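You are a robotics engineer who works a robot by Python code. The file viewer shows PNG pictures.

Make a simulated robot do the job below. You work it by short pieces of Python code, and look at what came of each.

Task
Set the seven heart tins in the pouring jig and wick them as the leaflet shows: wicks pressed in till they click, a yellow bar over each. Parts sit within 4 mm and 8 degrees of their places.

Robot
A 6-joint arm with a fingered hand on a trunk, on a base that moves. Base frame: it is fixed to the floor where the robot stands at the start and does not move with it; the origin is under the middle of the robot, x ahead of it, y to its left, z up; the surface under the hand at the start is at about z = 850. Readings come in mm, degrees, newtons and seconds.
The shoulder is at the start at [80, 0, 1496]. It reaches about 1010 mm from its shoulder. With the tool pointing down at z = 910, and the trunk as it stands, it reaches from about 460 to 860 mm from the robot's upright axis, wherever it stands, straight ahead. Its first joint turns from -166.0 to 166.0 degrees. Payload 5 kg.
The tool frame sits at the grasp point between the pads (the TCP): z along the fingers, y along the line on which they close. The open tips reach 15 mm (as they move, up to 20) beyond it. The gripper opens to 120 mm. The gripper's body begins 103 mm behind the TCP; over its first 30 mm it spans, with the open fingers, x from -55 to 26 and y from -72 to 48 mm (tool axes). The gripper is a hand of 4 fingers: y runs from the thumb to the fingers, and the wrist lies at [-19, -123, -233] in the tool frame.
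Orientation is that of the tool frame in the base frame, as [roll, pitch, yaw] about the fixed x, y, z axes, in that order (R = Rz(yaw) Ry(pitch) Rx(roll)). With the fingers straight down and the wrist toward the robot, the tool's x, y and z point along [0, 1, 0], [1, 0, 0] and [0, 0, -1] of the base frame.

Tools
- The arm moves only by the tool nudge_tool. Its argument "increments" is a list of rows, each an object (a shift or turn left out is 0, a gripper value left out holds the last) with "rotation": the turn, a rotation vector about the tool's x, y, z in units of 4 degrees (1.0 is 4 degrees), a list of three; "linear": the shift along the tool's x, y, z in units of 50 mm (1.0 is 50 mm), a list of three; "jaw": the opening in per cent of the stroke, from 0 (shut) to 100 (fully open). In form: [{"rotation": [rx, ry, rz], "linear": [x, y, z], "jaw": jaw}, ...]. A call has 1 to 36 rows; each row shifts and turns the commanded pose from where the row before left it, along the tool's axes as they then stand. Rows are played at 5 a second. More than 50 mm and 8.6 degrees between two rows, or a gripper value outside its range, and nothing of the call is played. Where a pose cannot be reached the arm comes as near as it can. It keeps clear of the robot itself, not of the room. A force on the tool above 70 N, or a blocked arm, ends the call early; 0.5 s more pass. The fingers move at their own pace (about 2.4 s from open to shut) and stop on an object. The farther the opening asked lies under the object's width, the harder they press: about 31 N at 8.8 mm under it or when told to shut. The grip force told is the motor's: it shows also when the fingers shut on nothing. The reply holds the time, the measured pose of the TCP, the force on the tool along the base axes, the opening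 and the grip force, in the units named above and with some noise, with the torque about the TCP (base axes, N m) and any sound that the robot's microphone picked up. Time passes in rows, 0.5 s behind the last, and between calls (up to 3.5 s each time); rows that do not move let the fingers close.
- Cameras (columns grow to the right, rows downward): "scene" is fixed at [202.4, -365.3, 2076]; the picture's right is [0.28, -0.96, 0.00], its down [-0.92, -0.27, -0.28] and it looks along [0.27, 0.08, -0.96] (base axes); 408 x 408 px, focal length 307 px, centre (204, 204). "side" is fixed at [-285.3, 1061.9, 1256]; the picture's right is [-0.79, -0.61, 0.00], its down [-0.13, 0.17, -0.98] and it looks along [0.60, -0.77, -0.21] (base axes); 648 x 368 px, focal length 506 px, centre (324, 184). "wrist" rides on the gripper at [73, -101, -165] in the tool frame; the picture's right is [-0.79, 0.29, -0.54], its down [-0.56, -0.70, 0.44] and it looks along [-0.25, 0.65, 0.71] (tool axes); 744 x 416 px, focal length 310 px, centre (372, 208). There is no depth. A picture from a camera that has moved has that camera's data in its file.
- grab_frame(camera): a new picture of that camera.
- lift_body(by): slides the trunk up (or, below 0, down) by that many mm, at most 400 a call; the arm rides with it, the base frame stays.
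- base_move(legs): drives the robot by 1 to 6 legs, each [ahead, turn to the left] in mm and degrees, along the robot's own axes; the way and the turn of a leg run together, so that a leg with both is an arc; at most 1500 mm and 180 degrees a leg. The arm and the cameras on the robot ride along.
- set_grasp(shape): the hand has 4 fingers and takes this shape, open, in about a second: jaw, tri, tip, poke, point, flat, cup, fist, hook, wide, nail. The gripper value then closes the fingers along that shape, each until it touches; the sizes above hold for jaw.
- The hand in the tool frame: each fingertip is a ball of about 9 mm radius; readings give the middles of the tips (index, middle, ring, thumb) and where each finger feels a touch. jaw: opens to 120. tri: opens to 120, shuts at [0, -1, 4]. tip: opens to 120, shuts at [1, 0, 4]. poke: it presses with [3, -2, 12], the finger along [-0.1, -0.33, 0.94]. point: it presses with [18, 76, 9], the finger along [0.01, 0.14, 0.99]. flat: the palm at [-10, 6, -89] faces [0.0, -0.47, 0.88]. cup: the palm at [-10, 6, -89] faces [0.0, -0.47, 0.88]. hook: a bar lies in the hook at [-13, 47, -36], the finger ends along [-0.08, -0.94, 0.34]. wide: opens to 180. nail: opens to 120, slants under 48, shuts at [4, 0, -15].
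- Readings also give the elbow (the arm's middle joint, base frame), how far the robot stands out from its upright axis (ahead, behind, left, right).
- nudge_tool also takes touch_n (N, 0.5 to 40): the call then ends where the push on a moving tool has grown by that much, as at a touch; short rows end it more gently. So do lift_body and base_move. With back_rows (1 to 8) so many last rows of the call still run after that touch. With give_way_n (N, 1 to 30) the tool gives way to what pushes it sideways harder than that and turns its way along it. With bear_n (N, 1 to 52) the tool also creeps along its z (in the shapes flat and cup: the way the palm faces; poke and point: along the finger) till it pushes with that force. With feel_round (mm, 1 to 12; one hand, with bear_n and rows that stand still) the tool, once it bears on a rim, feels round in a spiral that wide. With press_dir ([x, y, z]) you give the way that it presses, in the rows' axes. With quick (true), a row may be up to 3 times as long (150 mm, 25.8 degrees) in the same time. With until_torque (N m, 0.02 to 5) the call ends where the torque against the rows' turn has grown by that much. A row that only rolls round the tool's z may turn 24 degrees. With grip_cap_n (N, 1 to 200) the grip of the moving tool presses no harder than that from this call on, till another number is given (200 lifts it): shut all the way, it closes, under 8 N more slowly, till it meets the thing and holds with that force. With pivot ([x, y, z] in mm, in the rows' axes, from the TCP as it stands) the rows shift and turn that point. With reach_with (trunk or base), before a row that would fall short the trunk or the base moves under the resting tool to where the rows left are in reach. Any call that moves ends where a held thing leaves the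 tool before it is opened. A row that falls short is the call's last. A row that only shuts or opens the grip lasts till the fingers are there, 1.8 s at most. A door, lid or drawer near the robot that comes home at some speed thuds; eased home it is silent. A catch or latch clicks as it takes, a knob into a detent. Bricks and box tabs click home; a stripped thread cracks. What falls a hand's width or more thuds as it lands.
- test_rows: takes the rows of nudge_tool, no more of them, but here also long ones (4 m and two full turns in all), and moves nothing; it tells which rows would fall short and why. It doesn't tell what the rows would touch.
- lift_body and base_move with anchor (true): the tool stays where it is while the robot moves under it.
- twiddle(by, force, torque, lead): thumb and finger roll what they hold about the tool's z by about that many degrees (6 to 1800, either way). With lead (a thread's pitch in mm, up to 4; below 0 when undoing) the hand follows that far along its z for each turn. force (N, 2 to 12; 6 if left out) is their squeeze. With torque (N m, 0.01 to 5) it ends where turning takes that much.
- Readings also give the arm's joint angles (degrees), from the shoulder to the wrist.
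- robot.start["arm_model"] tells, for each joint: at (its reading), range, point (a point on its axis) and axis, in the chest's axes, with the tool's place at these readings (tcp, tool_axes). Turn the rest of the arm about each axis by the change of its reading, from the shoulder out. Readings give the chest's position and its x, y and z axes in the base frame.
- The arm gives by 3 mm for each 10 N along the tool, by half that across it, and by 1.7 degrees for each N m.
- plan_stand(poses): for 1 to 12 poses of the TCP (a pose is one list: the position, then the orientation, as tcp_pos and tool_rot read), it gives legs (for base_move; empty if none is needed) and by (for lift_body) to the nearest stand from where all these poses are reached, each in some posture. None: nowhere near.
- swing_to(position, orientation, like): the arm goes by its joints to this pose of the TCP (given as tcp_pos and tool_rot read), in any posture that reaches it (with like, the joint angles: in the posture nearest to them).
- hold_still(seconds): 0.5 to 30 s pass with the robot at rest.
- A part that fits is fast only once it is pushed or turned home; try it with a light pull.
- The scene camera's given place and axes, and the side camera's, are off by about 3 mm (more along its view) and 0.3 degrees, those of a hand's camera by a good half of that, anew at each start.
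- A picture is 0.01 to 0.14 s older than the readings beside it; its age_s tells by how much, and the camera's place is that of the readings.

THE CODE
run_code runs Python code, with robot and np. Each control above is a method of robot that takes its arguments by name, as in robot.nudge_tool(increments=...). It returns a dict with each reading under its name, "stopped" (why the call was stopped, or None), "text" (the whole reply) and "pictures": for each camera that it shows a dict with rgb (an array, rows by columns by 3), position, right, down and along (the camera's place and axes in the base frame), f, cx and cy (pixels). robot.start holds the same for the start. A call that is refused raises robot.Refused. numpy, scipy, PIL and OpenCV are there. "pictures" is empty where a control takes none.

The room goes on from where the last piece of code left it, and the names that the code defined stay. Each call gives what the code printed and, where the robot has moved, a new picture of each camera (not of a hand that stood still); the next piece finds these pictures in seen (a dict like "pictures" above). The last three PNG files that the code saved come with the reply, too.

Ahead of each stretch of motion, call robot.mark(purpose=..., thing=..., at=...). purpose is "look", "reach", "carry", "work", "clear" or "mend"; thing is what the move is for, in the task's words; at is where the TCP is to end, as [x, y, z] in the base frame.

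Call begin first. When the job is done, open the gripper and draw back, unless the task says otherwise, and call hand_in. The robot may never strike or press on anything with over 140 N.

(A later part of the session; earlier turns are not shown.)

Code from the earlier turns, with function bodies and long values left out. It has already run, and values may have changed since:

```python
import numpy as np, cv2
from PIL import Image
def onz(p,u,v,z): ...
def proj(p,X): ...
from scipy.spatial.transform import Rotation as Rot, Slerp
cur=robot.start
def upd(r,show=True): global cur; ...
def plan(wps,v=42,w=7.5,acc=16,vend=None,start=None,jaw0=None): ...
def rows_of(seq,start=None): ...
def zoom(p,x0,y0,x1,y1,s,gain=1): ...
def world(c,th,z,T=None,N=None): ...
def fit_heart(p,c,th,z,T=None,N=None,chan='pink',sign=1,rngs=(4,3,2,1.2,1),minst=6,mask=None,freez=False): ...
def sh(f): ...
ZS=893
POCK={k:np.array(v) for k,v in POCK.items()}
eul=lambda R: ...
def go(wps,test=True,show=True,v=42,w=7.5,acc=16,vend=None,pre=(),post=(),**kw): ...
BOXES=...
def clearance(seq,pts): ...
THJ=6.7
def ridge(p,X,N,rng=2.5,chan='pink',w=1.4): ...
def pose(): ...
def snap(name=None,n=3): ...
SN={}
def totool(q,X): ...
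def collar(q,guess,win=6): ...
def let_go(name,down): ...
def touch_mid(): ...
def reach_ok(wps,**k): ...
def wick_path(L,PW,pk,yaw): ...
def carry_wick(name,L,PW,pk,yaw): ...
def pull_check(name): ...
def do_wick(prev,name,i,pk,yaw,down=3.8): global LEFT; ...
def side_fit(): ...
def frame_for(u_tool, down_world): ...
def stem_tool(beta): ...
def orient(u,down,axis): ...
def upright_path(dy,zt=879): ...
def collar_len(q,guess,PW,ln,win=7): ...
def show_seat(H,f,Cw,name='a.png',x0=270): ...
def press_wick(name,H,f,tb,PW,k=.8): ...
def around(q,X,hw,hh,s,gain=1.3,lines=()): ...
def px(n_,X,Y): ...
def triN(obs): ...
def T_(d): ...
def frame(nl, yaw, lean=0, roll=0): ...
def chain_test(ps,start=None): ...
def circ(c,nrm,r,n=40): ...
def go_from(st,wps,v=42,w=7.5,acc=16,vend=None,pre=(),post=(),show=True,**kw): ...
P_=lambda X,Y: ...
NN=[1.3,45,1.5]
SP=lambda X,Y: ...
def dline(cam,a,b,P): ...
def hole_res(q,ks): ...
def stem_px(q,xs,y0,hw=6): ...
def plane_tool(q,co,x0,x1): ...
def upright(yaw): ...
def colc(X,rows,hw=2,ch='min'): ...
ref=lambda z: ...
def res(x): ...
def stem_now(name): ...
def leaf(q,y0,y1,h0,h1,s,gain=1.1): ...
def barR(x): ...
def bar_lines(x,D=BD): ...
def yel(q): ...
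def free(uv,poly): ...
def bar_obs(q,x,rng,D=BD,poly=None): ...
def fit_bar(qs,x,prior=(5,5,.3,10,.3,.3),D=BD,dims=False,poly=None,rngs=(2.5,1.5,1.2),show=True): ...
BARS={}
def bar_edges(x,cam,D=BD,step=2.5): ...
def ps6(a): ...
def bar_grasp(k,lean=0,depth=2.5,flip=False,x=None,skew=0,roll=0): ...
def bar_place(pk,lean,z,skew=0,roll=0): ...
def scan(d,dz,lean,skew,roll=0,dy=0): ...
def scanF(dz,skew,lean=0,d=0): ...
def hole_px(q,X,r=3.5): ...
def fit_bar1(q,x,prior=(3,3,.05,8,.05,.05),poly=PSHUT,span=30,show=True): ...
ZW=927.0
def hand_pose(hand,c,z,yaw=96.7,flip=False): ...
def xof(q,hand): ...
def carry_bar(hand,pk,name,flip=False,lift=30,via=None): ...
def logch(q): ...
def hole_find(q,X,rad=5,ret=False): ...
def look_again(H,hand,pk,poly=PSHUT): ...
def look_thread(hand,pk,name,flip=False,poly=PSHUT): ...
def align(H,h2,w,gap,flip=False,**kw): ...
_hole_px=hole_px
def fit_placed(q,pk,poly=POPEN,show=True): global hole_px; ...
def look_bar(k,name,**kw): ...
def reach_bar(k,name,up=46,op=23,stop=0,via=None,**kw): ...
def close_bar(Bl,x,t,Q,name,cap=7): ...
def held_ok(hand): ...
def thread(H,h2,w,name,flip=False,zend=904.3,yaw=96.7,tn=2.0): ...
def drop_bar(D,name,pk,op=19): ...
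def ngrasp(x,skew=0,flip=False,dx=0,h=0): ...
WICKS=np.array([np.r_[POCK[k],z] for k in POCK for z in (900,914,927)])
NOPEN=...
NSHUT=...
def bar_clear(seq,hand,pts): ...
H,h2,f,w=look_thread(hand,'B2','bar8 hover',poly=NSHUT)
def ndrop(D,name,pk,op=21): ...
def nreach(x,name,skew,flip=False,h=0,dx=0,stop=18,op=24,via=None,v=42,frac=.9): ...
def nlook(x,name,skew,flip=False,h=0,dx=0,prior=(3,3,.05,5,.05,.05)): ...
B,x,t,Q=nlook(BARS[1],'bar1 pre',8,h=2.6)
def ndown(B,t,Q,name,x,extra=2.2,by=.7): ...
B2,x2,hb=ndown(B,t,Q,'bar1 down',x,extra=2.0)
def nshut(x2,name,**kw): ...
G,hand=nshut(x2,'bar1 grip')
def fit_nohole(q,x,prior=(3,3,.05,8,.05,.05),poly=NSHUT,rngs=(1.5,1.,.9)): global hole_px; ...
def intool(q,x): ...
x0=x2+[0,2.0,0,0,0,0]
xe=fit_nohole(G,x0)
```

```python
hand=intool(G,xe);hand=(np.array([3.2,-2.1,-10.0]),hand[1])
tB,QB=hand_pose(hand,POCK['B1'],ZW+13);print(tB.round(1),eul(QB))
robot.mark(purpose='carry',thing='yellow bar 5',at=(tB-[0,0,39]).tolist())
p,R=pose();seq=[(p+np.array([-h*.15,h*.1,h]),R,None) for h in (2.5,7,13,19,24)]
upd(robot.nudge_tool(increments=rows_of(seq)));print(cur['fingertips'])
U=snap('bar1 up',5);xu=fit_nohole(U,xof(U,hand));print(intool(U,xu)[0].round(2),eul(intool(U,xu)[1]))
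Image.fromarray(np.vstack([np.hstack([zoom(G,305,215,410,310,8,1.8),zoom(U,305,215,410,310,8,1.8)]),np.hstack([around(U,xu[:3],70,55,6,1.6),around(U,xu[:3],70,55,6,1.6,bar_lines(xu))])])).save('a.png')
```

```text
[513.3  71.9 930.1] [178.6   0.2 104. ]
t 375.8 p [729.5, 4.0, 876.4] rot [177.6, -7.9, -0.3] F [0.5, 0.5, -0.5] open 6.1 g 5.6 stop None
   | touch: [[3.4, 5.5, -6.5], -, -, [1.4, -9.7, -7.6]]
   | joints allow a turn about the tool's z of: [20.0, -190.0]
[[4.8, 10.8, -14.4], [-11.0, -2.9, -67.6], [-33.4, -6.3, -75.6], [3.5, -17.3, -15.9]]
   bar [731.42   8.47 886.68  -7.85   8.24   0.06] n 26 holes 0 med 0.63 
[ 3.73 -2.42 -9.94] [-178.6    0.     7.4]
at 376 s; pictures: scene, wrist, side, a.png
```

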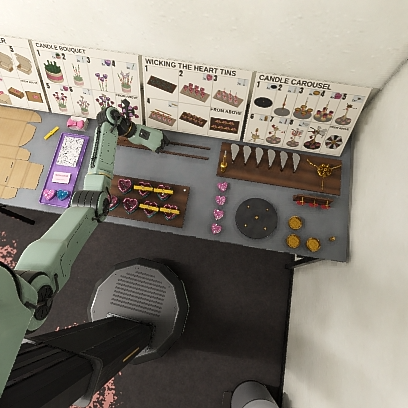

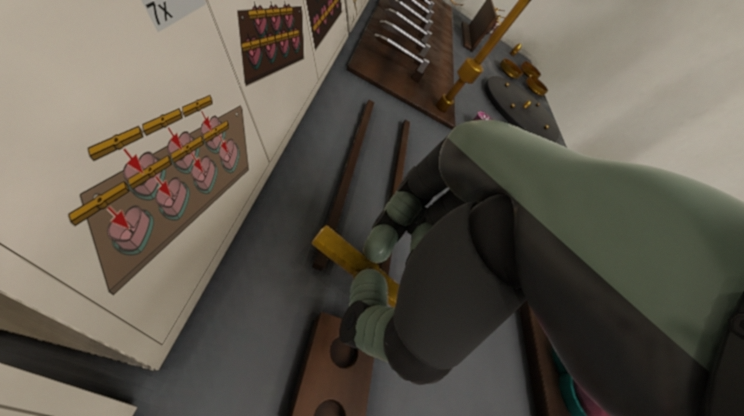

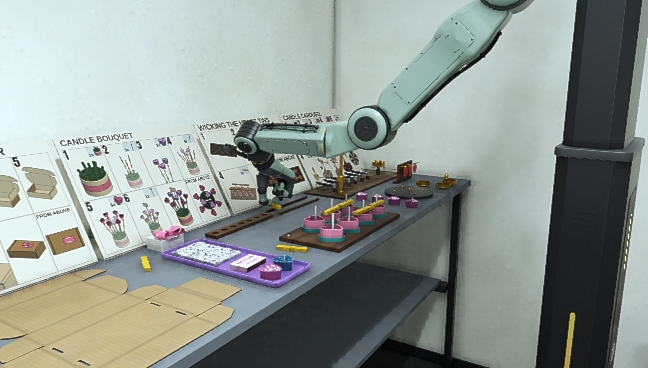

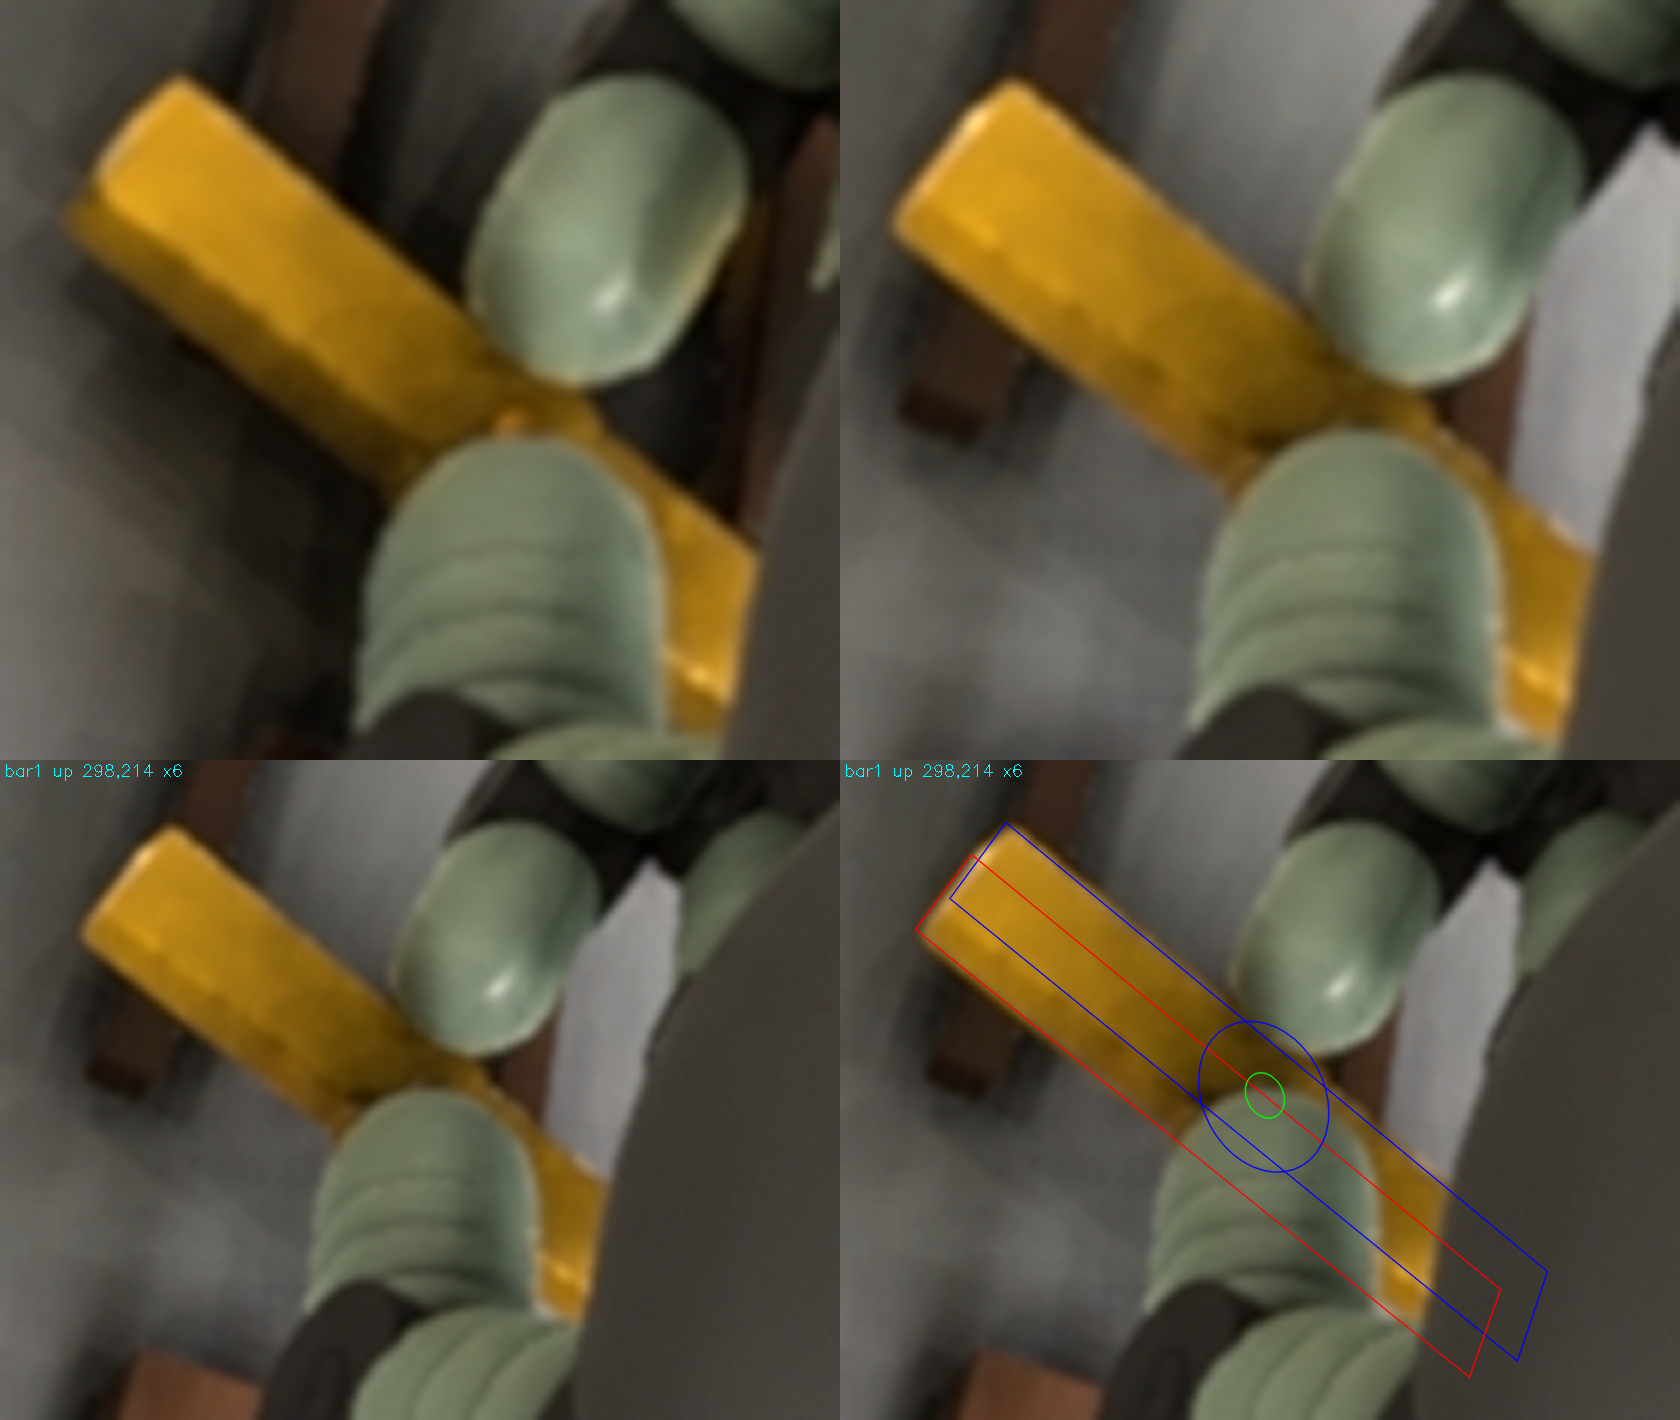

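```python
BOXN=[((-60,-80,-160),(29,52,-80)),((-47,-20,-90),(-20,52,-35)),((-25,10,-90),(25,68,-25)),((-12,8,-30),(18,55,-6)),((-14,-66,-100),(18,-10,-6)),BOXES[5],BOXES[6]];BOXES=BOXN
def look_n(H,hand,pk,poly=NSHUT,bias=(.45,-.5,0),usehole=False):
    x=fit_nohole(H,xof(H,(hand[0]+bias,hand[1])),poly=poly);t_,R_=H['tcp'];x[:3]-=R_@np.array(bias)
    hp,hs=hole_find(H,x[:3],ret=True);print('   edges in tool',intool(H,x)[0].round(2),'hole in tool',(R_.T@(onz(H,*hp,x[2])-t_)).round(2))
    if usehole and hs>15: x[:3]=onz(H,*hp,x[2])
    h2=intool(H,x);print('   axes',eul(h2[1]))
    bl=bar_lines(x);hull=cv2.convexHull(proj(H,np.vstack([l[0] for l in bl])).astype(np.float32))[:,0]
    mk_=lambda p,uv:free(uv,poly)&free(uv,hull)&free(uv,np.array([(350,240),(385,195),(440,130),(440,210),(392,272),(355,272)],np.float32))
    f=fit_heart(H,POCK[pk],THJ,ZS,mask=mk_)
    zs=np.arange(874,924,2.);X=np.array([np.r_[f['c'],z] for z in zs]);N=np.cross(X-H['position'],[0,0,1.]);N/=np.linalg.norm(N,axis=1)[:,None]
    o,st,uv=ridge(H,X,N,2.5,'lum',3.0);ok=(st>12)&free(proj(H,X),poly)&free(proj(H,X),hull)
    lat=np.median(o[ok][-10:]) if ok.sum()>2 else 0;n2=N[0,:2];al=np.array([-n2[1],n2[0]])
    L,uvc,sc=collar(H,totool(H,np.r_[f['c'],870.4]),3);cw=(t_+R_@L)[:2]-f['c']
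    print('   tin',sh(f),'| stem lat',np.round(lat,2),o[ok].round(1).tolist(),'dir',n2.round(2),'| collar lat/along',(cw@n2).round(2),(cw@al).round(2),round(sc))
    w=f['c']+lat*n2+(.5*(cw@al)*al if sc>25 and np.linalg.norm(cw)<1.6 else 0);hb=x[:3]-8*barR(x)[:,2];print('   hole - wick',(hb[:2]-w).round(2),'gap',(hb[2]-ZW).round(1),'bar yaw',x[3].round(1),'tilt',x[4:].round(1))
    Image.fromarray(np.hstack([around(H,np.r_[w,910],60,55,7,1.4),around(H,np.r_[w,910],60,55,7,1.4,bl+[(world(f['c'],f['th'],ZS)[0],(0,255,0)),([np.r_[w,870.4],np.r_[w,ZW]],(0,255,255))])])).save('a.png')
    return H,h2,f,w
hand=(np.array([3.25,-2.0,-9.9]),intool(U,xu)[1]);tB,QB=hand_pose(hand,POCK['B1'],ZW+13)
p,R=pose();S_=Slerp([0,1],Rot.from_matrix([R,QB]))
wps=[(np.array([640,45,890.]),S_(.5).as_matrix(),45),(np.array([575,62,946.]),S_(.85).as_matrix(),35),(tB+[0,0,14],QB,11),(tB,QB,0)]
seq=plan(wps,30,7,9,4);print(bar_clear(seq[:-2],hand,WICKS),clearance(seq[:-2],WICKS),[s[0].round(0).tolist() for s in seq])
go(wps,v=30,w=7,acc=9,vend=4);assert cur['stopped'] is None and touch_mid()[1]==2
H,h2,f,w=look_n(snap('bar1 hover',6),hand,'B1')
```

```text
14.2 (np.float64(15.9), 13, 4) [[727.0, 7.0, 877.0], [721.0, 9.0, 878.0], [712.0, 13.0, 879.0], [701.0, 18.0, 881.0], [689.0, 23.0, 882.0], [678.0, 28.0, 884.0], [666.0, 33.0, 886.0], [655.0, 38.0, 888.0], [643.0, 43.0, 892.0], [632.0, 47.0, 898.0], [620.0, 50.0, 908.0], [608.0, 53.0, 918.0], [596.0, 57.0, 928.0], [583.0, 60.0, 938.0], [568.0, 63.0, 943.0], [551.0, 66.0, 945.0], [535.0, 68.0, 945.0], [522.0, 70.0, 944.0], [514.0, 72.0, 939.0], [513.0, 72.0, 933.0], [513.0, 72.0, 930.0]]
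t 380.4 p [512.9, 72.6, 928.6] rot [178.5, 0.5, 103.8] F [0.1, -0.1, 0.2] open 7.1 g 3.5 stop None
   | touch: [[2.1, 3.5, -8.7], -, -, [1.6, -9.5, -8.4]]
   | joints allow a turn about the tool's z of: [80.0, -80.0]
   rows 21 err [-0.4  0.8 -1.6]
   bar [509.29  75.23 938.37  98.21  -0.36  -0.26] n 31 holes 0 med 1.07 
   hole r 0.86 n 22 score 24.0
   edges in tool [ 2.84 -2.09 -9.9 ] hole in tool [ 3.72 -1.31 -9.89]
   axes [-178.7    0.1    5.6]
   tin c [509.39  75.14] th 6.71 z 893.0 n 32 rms 0.12 | stem lat -0.2 [-0.3, -0.4, -0.5, -0.6, -0.6, -0.6, -0.7, -0.5, -0.6, -0.6, -0.5, -0.5, -0.3, -0.3, -0.4, -0.3, -0.2, -0.1, -0.2, -0.2, -0.1, -0.1] dir [-0.36 -0.93] | collar lat/along -0.47 -0.23 31
   hole - wick [ 0.57 -0.51] gap 3.4 bar yaw 98.2 tilt [-0.4 -0.3]
at 380 s; pictures: scene, wrist, side, a.png
```

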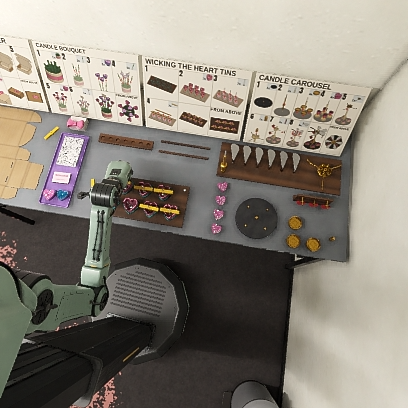

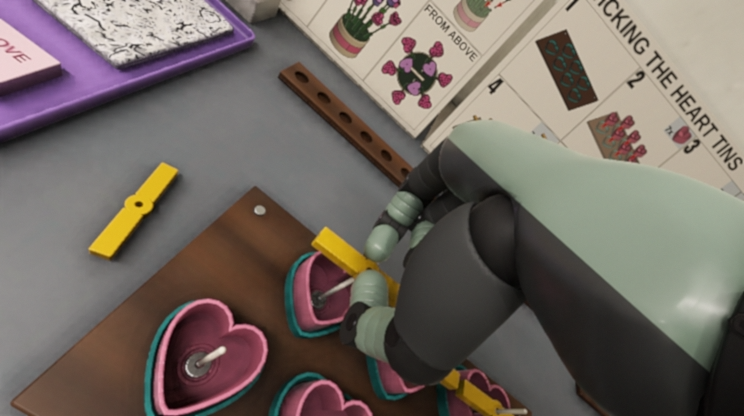

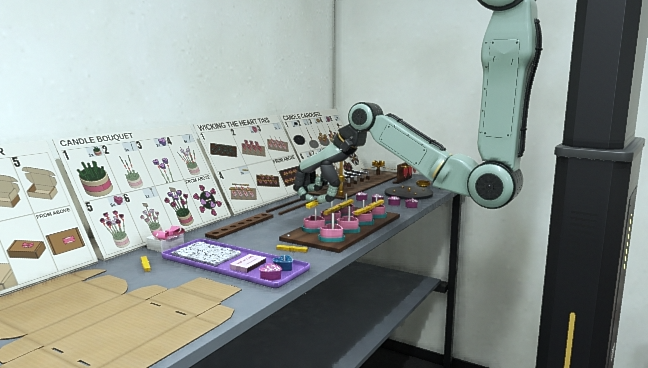

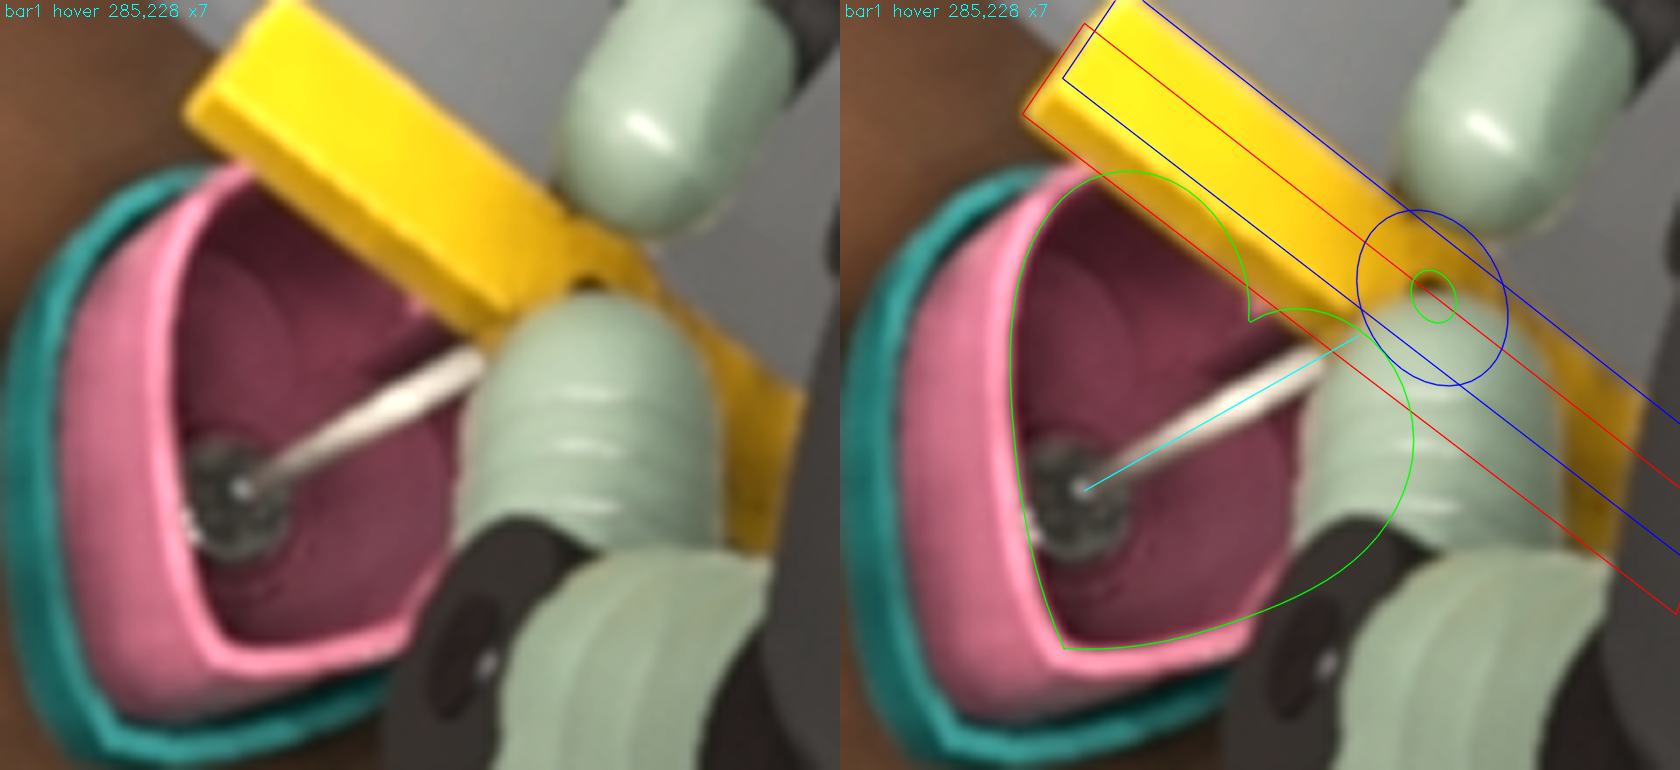

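```python
D,xd=thread(H,h2,w,'yellow bar 5',zend=901.8,yaw=96.7)
```

```text
t 383.3 p [512.6, 72.6, 893.4] rot [178.4, 0.1, 102.8] F [-0.2, -0.8, -0.5] open 7.1 g 2.6 stop None
   | touch: [[1.7, 4.6, -7.7], -, -, [1.8, -9.6, -8.4]]
   | joints allow a turn about the tool's z of: [90.0, -90.0]
   rows 13 bar bottom z 895.0
at 383 s; pictures: scene, wrist, side, a.png
```

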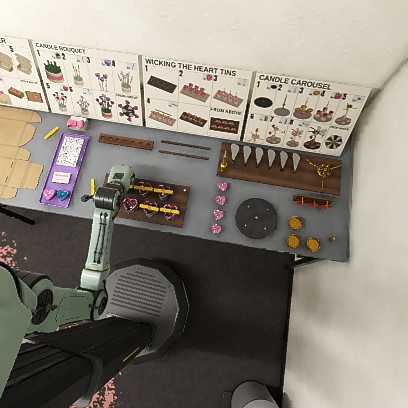

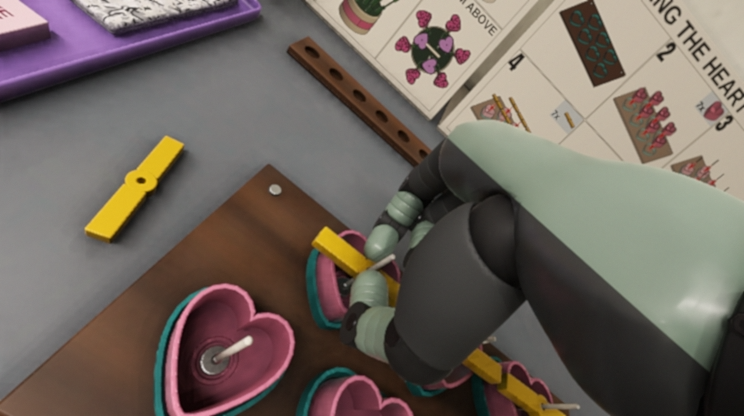

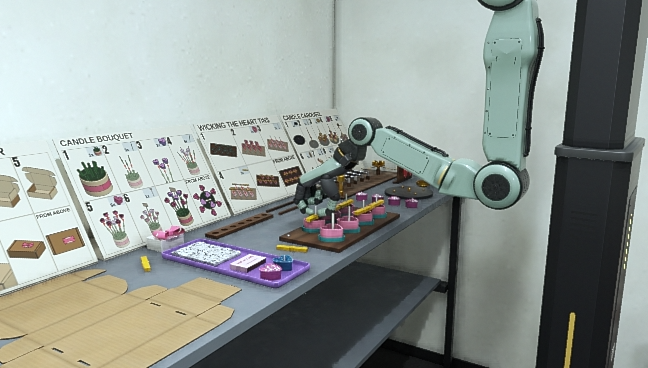

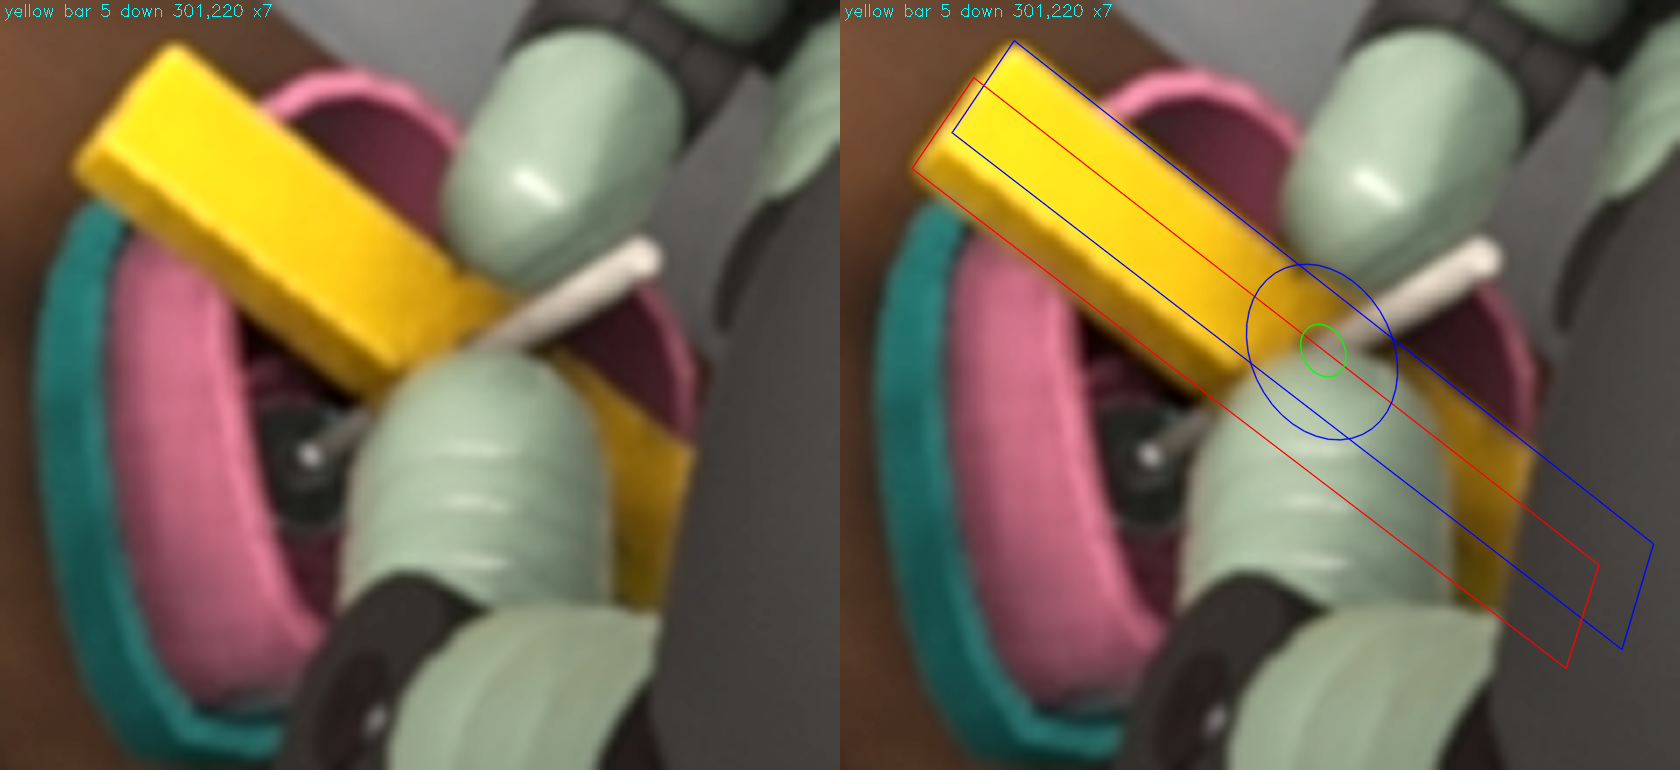

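```python
E,y=ndrop(D,'yellow bar 5','B1')
def nplace(pk,skew,z): Q=frame(NN,96.7+skew);return np.r_[POCK[pk],z]-Q@np.array([3.5,-1.5,-14.8]),Q
p,R=pose()
for pk in ('F2','F1'):
    for sk in (-18,0,18):
        a=nplace(pk,sk,955);b=nplace(pk,sk,901);print(pk,sk,chain_test([(p+[0,0,50],R),a,b]).replace('\n',' | ')[:420]);print()
print(cur['text'])
```

```text
t 384.7 p [512.6, 72.6, 893.6] rot [178.4, 0.1, 102.8] F [0.0, -0.1, 0.9] open 21.7 g 0.2 stop None
   | mean force: [0.23, 0.03, -0.03]
   | joints allow a turn about the tool's z of: [90.0, -90.0]
   bar [509.13  74.47 901.    99.19   0.    -0.01] n 36 holes 0 med 0.72 
F2 -18 would fall short: row 2, 3 (row 2: the arm would meet the robot's body; short by 5.0 mm and 1.0 degrees; the last pose is in reach with the trunk moved by -100.0 mm; with reach_with the robot looks for a place from which the rows are in reach) | fingertips at the last pose, as now bent (base frame): [[461.0, 20.0, 901.0], [433.0, 11.0, 942.0], [423.0, -9.0, 951.0], [420.0, 28.0, 901.0]]

F2 0 would fall short: row 3 (row 3: the arm would meet the robot's body; short by 52.0 mm and 0.0 degrees; the last pose is in reach with the trunk moved by -100.0 mm; with reach_with the robot looks for a place from which the rows are in reach) | fingertips at the last pose, as now bent (base frame): [[461.0, 27.0, 901.0], [437.0, 10.0, 942.0], [435.0, -13.0, 951.0], [420.0, 22.0, 901.0]]

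F2 18 would fall short: row 3 (row 3: the arm would meet the robot's body; short by 5.0 mm and 0.0 degrees; the last pose is in reach with the trunk moved by -50.0 mm; with reach_with the robot looks for a place from which the rows are in reach) | fingertips at the last pose, as now bent (base frame): [[459.0, 33.0, 901.0], [442.0, 10.0, 942.0], [446.0, -12.0, 951.0], [422.0, 16.0, 901.0]]

F1 -18 would fall short: row 3 (row 3: the arm would meet the robot's body; short by 28.0 mm and 0.0 degrees; the last pose is in reach with the trunk moved by -50.0 mm; with reach_with the robot looks for a place from which the rows are in reach) | fingertips at the last pose, as now bent (base frame): [[451.0, 102.0, 900.0], [423.0, 93.0, 942.0], [414.0, 72.0, 951.0], [411.0, 110.0, 901.0]]

F1 0 would fall short: row 3 (row 3: the arm would meet the robot's body; short by 54.0 mm and 0.0 degrees; the last pose is in reach with the trunk moved by -100.0 mm; with reach_with the robot looks for a place from which the rows are in reach) | fingertips at the last pose, as now bent (base frame): [[451.0, 108.0, 900.0], [428.0, 91.0, 942.0], [425.0, 69.0, 951.0], [411.0, 104.0, 901.0]]

F1 18 would fall short: row 3 (row 3: the arm would meet the robot's body; short by 33.0 mm and 0.0 degrees; the last pose is in reach with the trunk moved by -50.0 mm; with reach_with the robot looks for a place from which the rows are in reach) | fingertips at the last pose, as now bent (base frame): [[450.0, 115.0, 901.0], [432.0, 91.0, 942.0], [437.0, 69.0, 951.0], [412.0, 98.0, 901.0]]

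clock: 384.7
tcp_pos: [512.6, 72.6, 893.6]
tool_rot: [178.4, 0.1, 102.8]
wrist_force: [0.0, -0.1, 0.9]
mean force: [0.23, 0.03, -0.03]
ft_torque: [-0.03, 0.0, -0.01]
opening: 21.7
grasp_force: 0.2
shape: nail
fingertips: [[4.2, 19.4, -14.4], [-10.8, -3.4, -55.9], [-33.1, -7.7, -65.1], [3.2, -21.4, -15.8]]
joint angles: [-3.5, -7.9, 0.0, 119.7, 4.6, -73.6, -7.0]
elbow: [59.4, -5.1, 1032.5]
joints allow a turn about the tool's z of: [90.0, -90.0]
trunk travel left (down, up): [-720.0, 120.0]
robot x, y, heading: [2.6, -6.3, 2.1]
stands out: [583.0, 296.0, 338.0, 338.0]
chest position: [-0.3, -8.9, 1440.7]
chest axes: [[0.9993, 0.0361, 0.0], [-0.0361, 0.9993, 0.0], [0.0, 0.0, 1.0]]
at 385 s; pictures: scene, wrist, side, c.png
```

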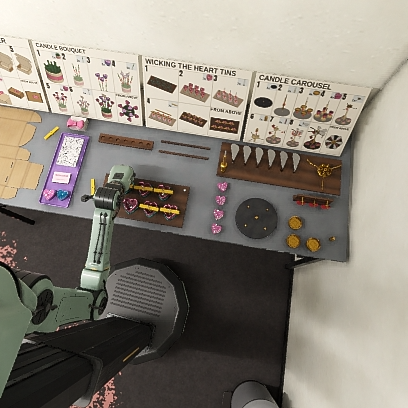

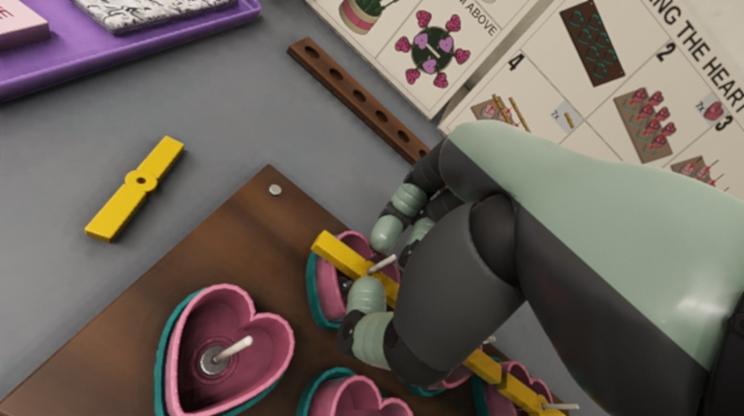

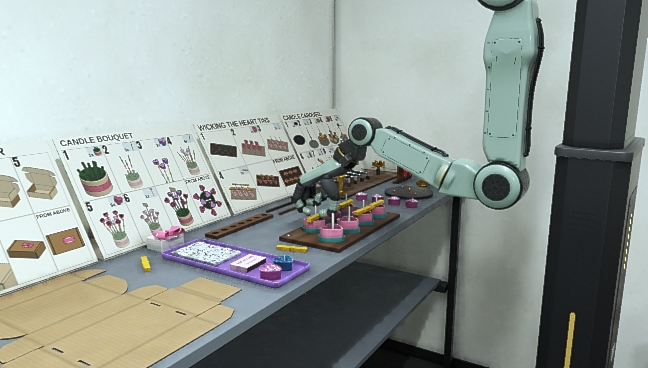

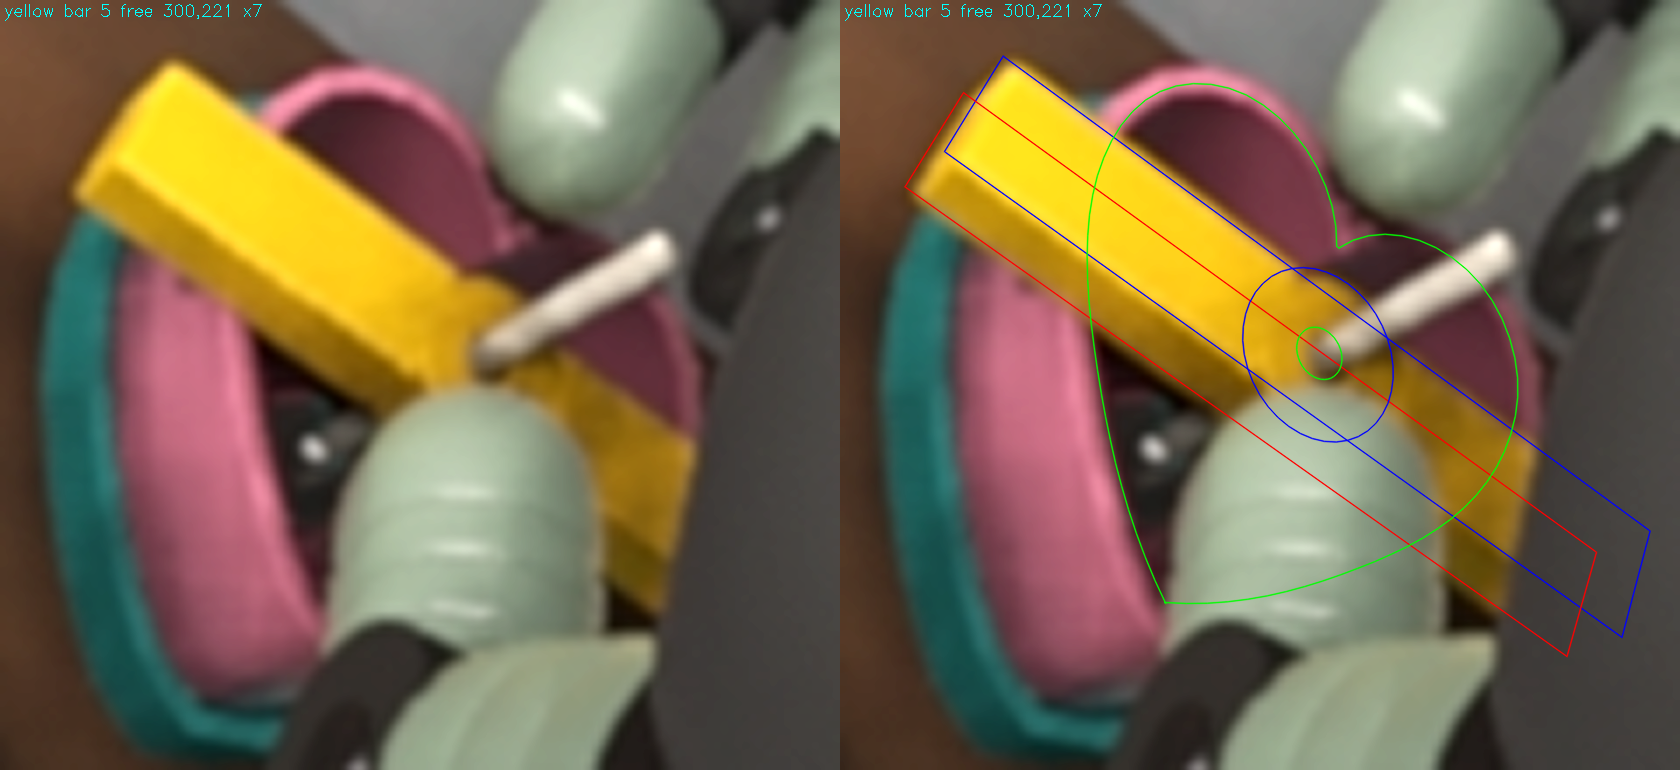

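```python
x6=fit_bar([SN['bar1 hover'],SN['yellow bar 5 down']],BARS[6],prior=(3,3,.05,5,.05,.05),poly=NOPEN,rngs=(2,1.2,1.));print(x6.round(1),BARS[6])
hd=np.array([np.cos(np.radians(2.1)),np.sin(np.radians(2.1)),0])
def ok(ps,back=0,down=0):
    o=hd*back+[0,0,down];p,R=pose();t=chain_test([(p+[0,0,50],R)]+[(a+o,b) for a,b in ps]);return 'ok' if 'every row' in t else t.split('(')[1][:60]
g6=ngrasp(BARS[6],skew=33);g7=ngrasp(BARS[7],skew=-17,flip=True)
for back,down in ((30,0),(40,0),(50,0),(0,70),(0,100)):
    print('back',back,'down',down)
    for nm,g in (('bar6',g6),('bar7',g7)): print('   ',nm,ok([(g[0]+[0,0,100],g[1]),g,(g[0]-[0,0,5],g[1])],back,down))
    for pk in ('F2','F1'):
        print('   ',pk,[ok([nplace(pk,sk,965),nplace(pk,sk,897)],back,down) for sk in (-20,-12,12,20)])
```

```text
bar [473.45 209.71 858.39  22.35  -0.02   0.  ] n 112 holes 2 med 1.09 
[473.5 209.7 858.4  22.3  -0.    0. ] [473.69298594 209.66554635 858.4         22.4365942    0.           0.        ]
back 30 down 0
    bar6 ok
    bar7 row 3: the arm is stretched; short by 6.0 mm and 0.0 degrees
    F2 ['ok', 'ok', 'ok', 'ok']
    F1 ['ok', 'ok', 'ok', 'ok']
back 40 down 0
    bar6 ok
    bar7 row 3: the arm is stretched; short by 20.0 mm and 0.0 degree
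    F2 ['ok', 'ok', 'ok', 'ok']
    F1 ['ok', 'ok', 'ok', 'ok']
back 50 down 0
    bar6 ok
    bar7 row 3: the arm is stretched; short by 37.0 mm and 0.0 degree
    F2 ['ok', 'ok', 'ok', 'ok']
    F1 ['ok', 'ok', 'ok', 'ok']
back 0 down 70
    bar6 row 2: joint 5 at its end 
    bar7 ok
    F2 ['ok', 'ok', 'ok', 'ok']
    F1 ['ok', 'ok', 'ok', 'ok']
back 0 down 100
    bar6 row 2: joint 5 at its end 
    bar7 ok
    F2 ['row 2: joint 3 at its end ', 'row 2: joint 3 at its end ', 'ok', 'ok']
    F1 ['ok', 'ok', 'row 2: joint 3 at its end ', 'ok']
at 385 s; pictures: scene, wrist, side
```

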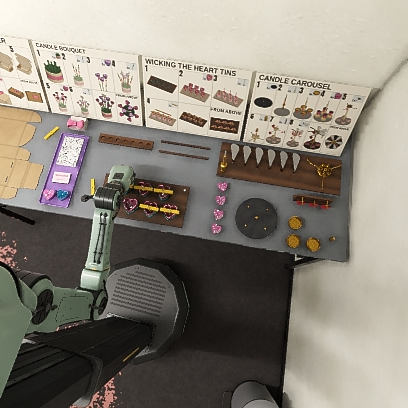

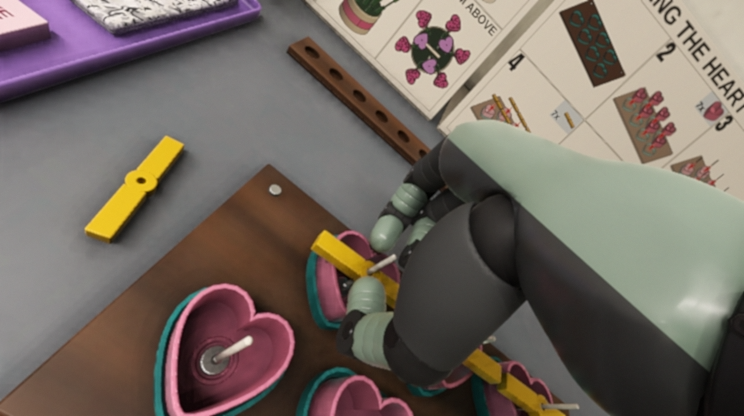

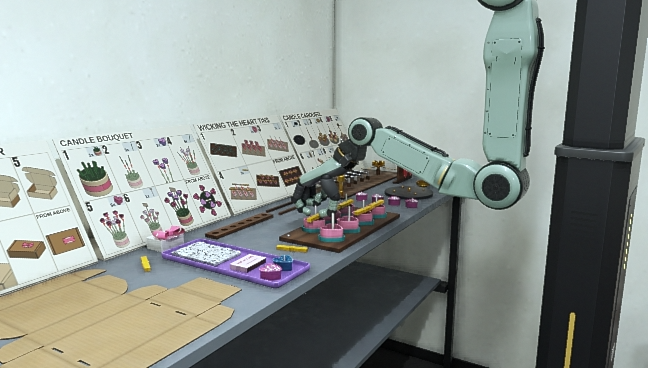

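```python
print(ok([(g7[0]+[0,0,100],g7[1]),g7,(g7[0]-[0,0,5],g7[1])],8,0))
wps,t,Q=nreach(BARS[7],'yellow bar 6',-17,flip=True,stop=24,via=lambda S_:[(np.array([632,405,942.]),S_(.8).as_matrix(),60,24)],frac=1)
wps[-2]=(t+[-1,-2,62],Q,26,24)
go(wps,v=46,acc=10,vend=6)
B=snap('bar7 pre',5);x0=BARS[7].copy()
Image.fromarray(np.hstack([around(B,x0[:3],90,75,5,1.5),around(B,x0[:3],90,75,5,1.5,bar_lines(x0))])).save('b.png')
B,x,t,Q=nlook(BARS[7],'bar7 pre',-17,flip=True)
```

```text
ok
18 [[512.0, 72.0, 900.0], [512.0, 72.0, 915.0], [513.0, 75.0, 940.0], [524.0, 107.0, 942.0], [538.0, 145.0, 942.0], [552.0, 184.0, 942.0], [566.0, 222.0, 942.0], [580.0, 260.0, 942.0], [594.0, 299.0, 942.0], [608.0, 337.0, 942.0], [621.0, 376.0, 941.0], [635.0, 411.0, 934.0], [645.0, 439.0, 923.0], [654.0, 461.0, 910.0], [660.0, 475.0, 896.0], [662.0, 480.0, 882.0], [662.0, 481.0, 872.0], [662.0, 481.0, 868.0]]
t 388.8 p [664.6, 479.1, 864.7] rot [178.4, -0.1, 135.1] F [-1.2, 0.0, -0.3] open 22.6 g 0.1 stop None
   | joints allow a turn about the tool's z of: [50.0, -30.0]
   rows 18 err [ 2.1 -0.8 -3. ]
   bar [659.85 481.23 858.41 -26.52  -0.     0.01] n 36 holes 1 med 0.88 
   to go (tool) [ 1.  -2.6 21. ] turn [-0.4 -0.1  0.1]
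at 389 s; pictures: scene, wrist, side, b.png, a.png
```

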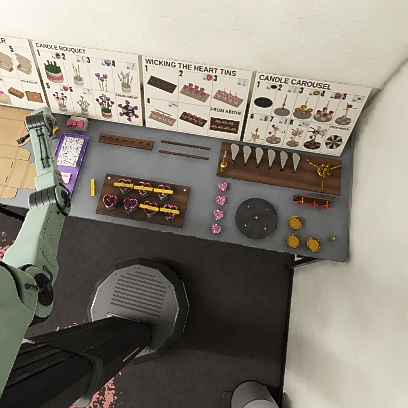

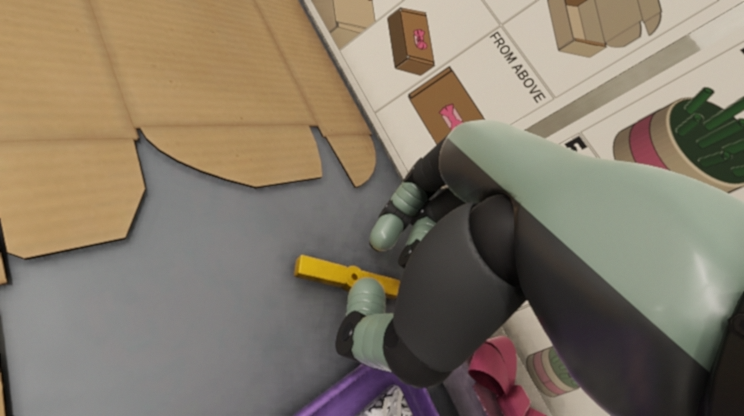

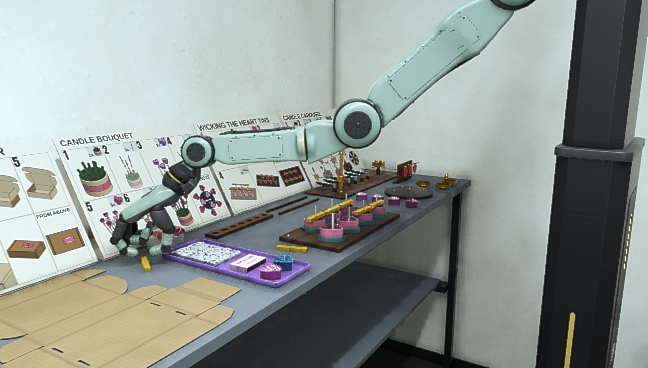

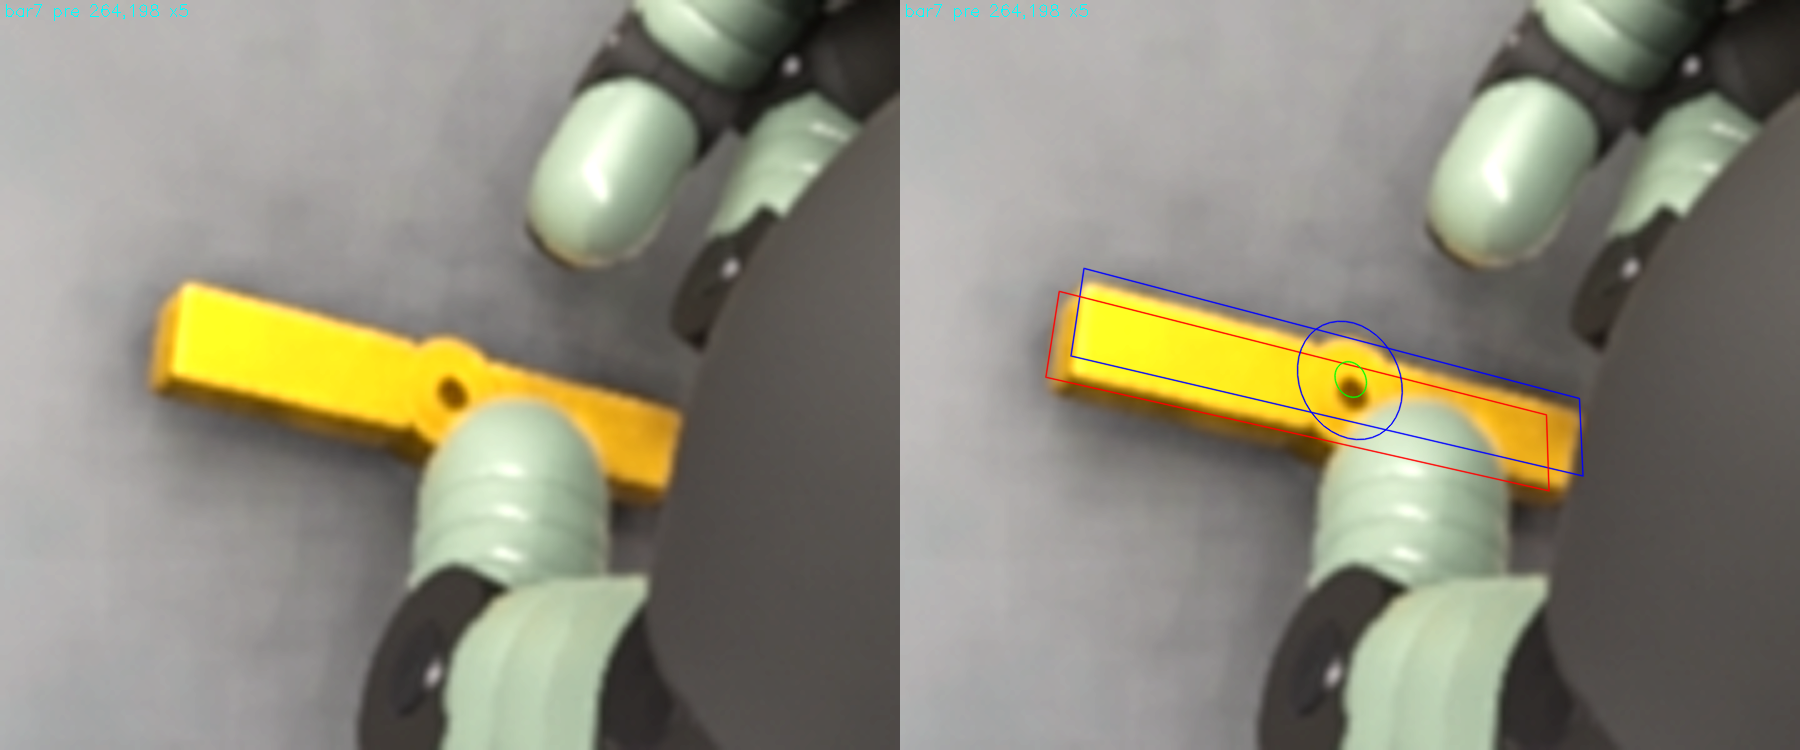

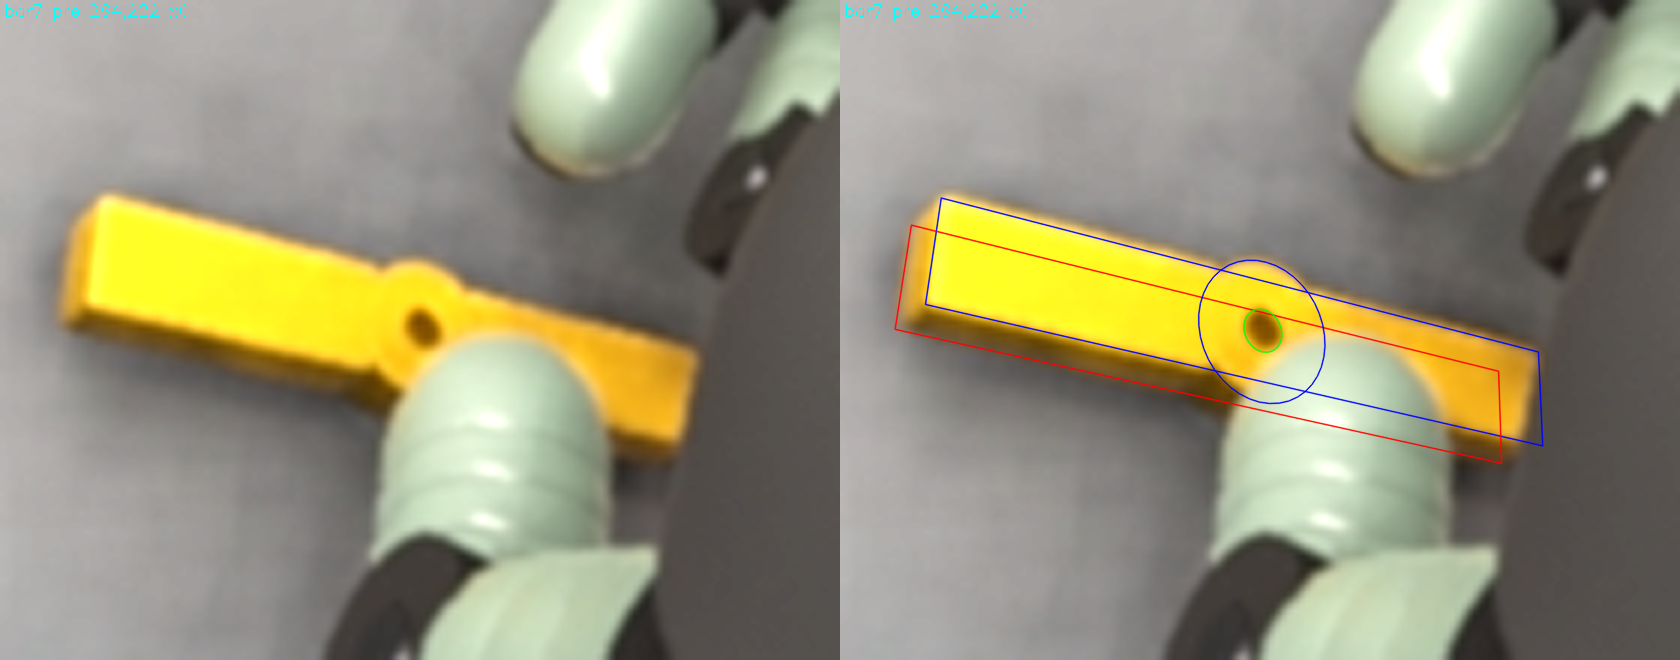

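```python
for z in (858,865):
    a,b=onz(B,297,414,z),onz(B,360,366,z);n=np.cross(b-a,[0,0,1.]);n/=np.linalg.norm(n);kn=t+Q@[3,-20.5-25+.7,-16];print(z,a.round(1),b.round(1),'knuckle',kn.round(1),'margin',round(abs((kn-a)@n)-11,1))
assert abs((kn-a)@n)-11>2
B2,x2,hb=ndown(B,t,Q,'bar7 down',x)
```

```text
858 [601.  426.9 858. ] [642.4 432.1 858. ] knuckle [628.1 449.4 858.6] margin 7.9
865 [598.5 428.2 865. ] [638.1 433.2 865. ] knuckle [628.1 449.4 858.6] margin 6.3
t 391.4 p [662.6, 480.4, 844.2] rot [178.0, 0.2, 134.4] F [-0.1, -0.4, 0.9] open 23.6 g 0.1 stop stopped in row 9: the force on the tool changed by as much as was asked; the commanded pose now lies on the row's line, as far along as the tool got
   | touch: [[8.6, 16.2, -4.6], -, -, -]
   | joints allow a turn about the tool's z of: [50.0, -20.0]
   | stopped in row 9: the force on the tool changed by as much as was asked; the commanded pose now lies on the row's line, as far along as the tool got
[4.1, 21.0, -13.4] [3.0, -22.2, -16.1]
   bar [660.96 481.62 858.43 -26.4    0.01   0.02] n 33 holes 1 med 0.99 
   hub in tool [  1.97  -0.11 -13.64] tcp [662.8 480.6 844.8]
at 391 s; pictures: scene, wrist, side, a.png
```

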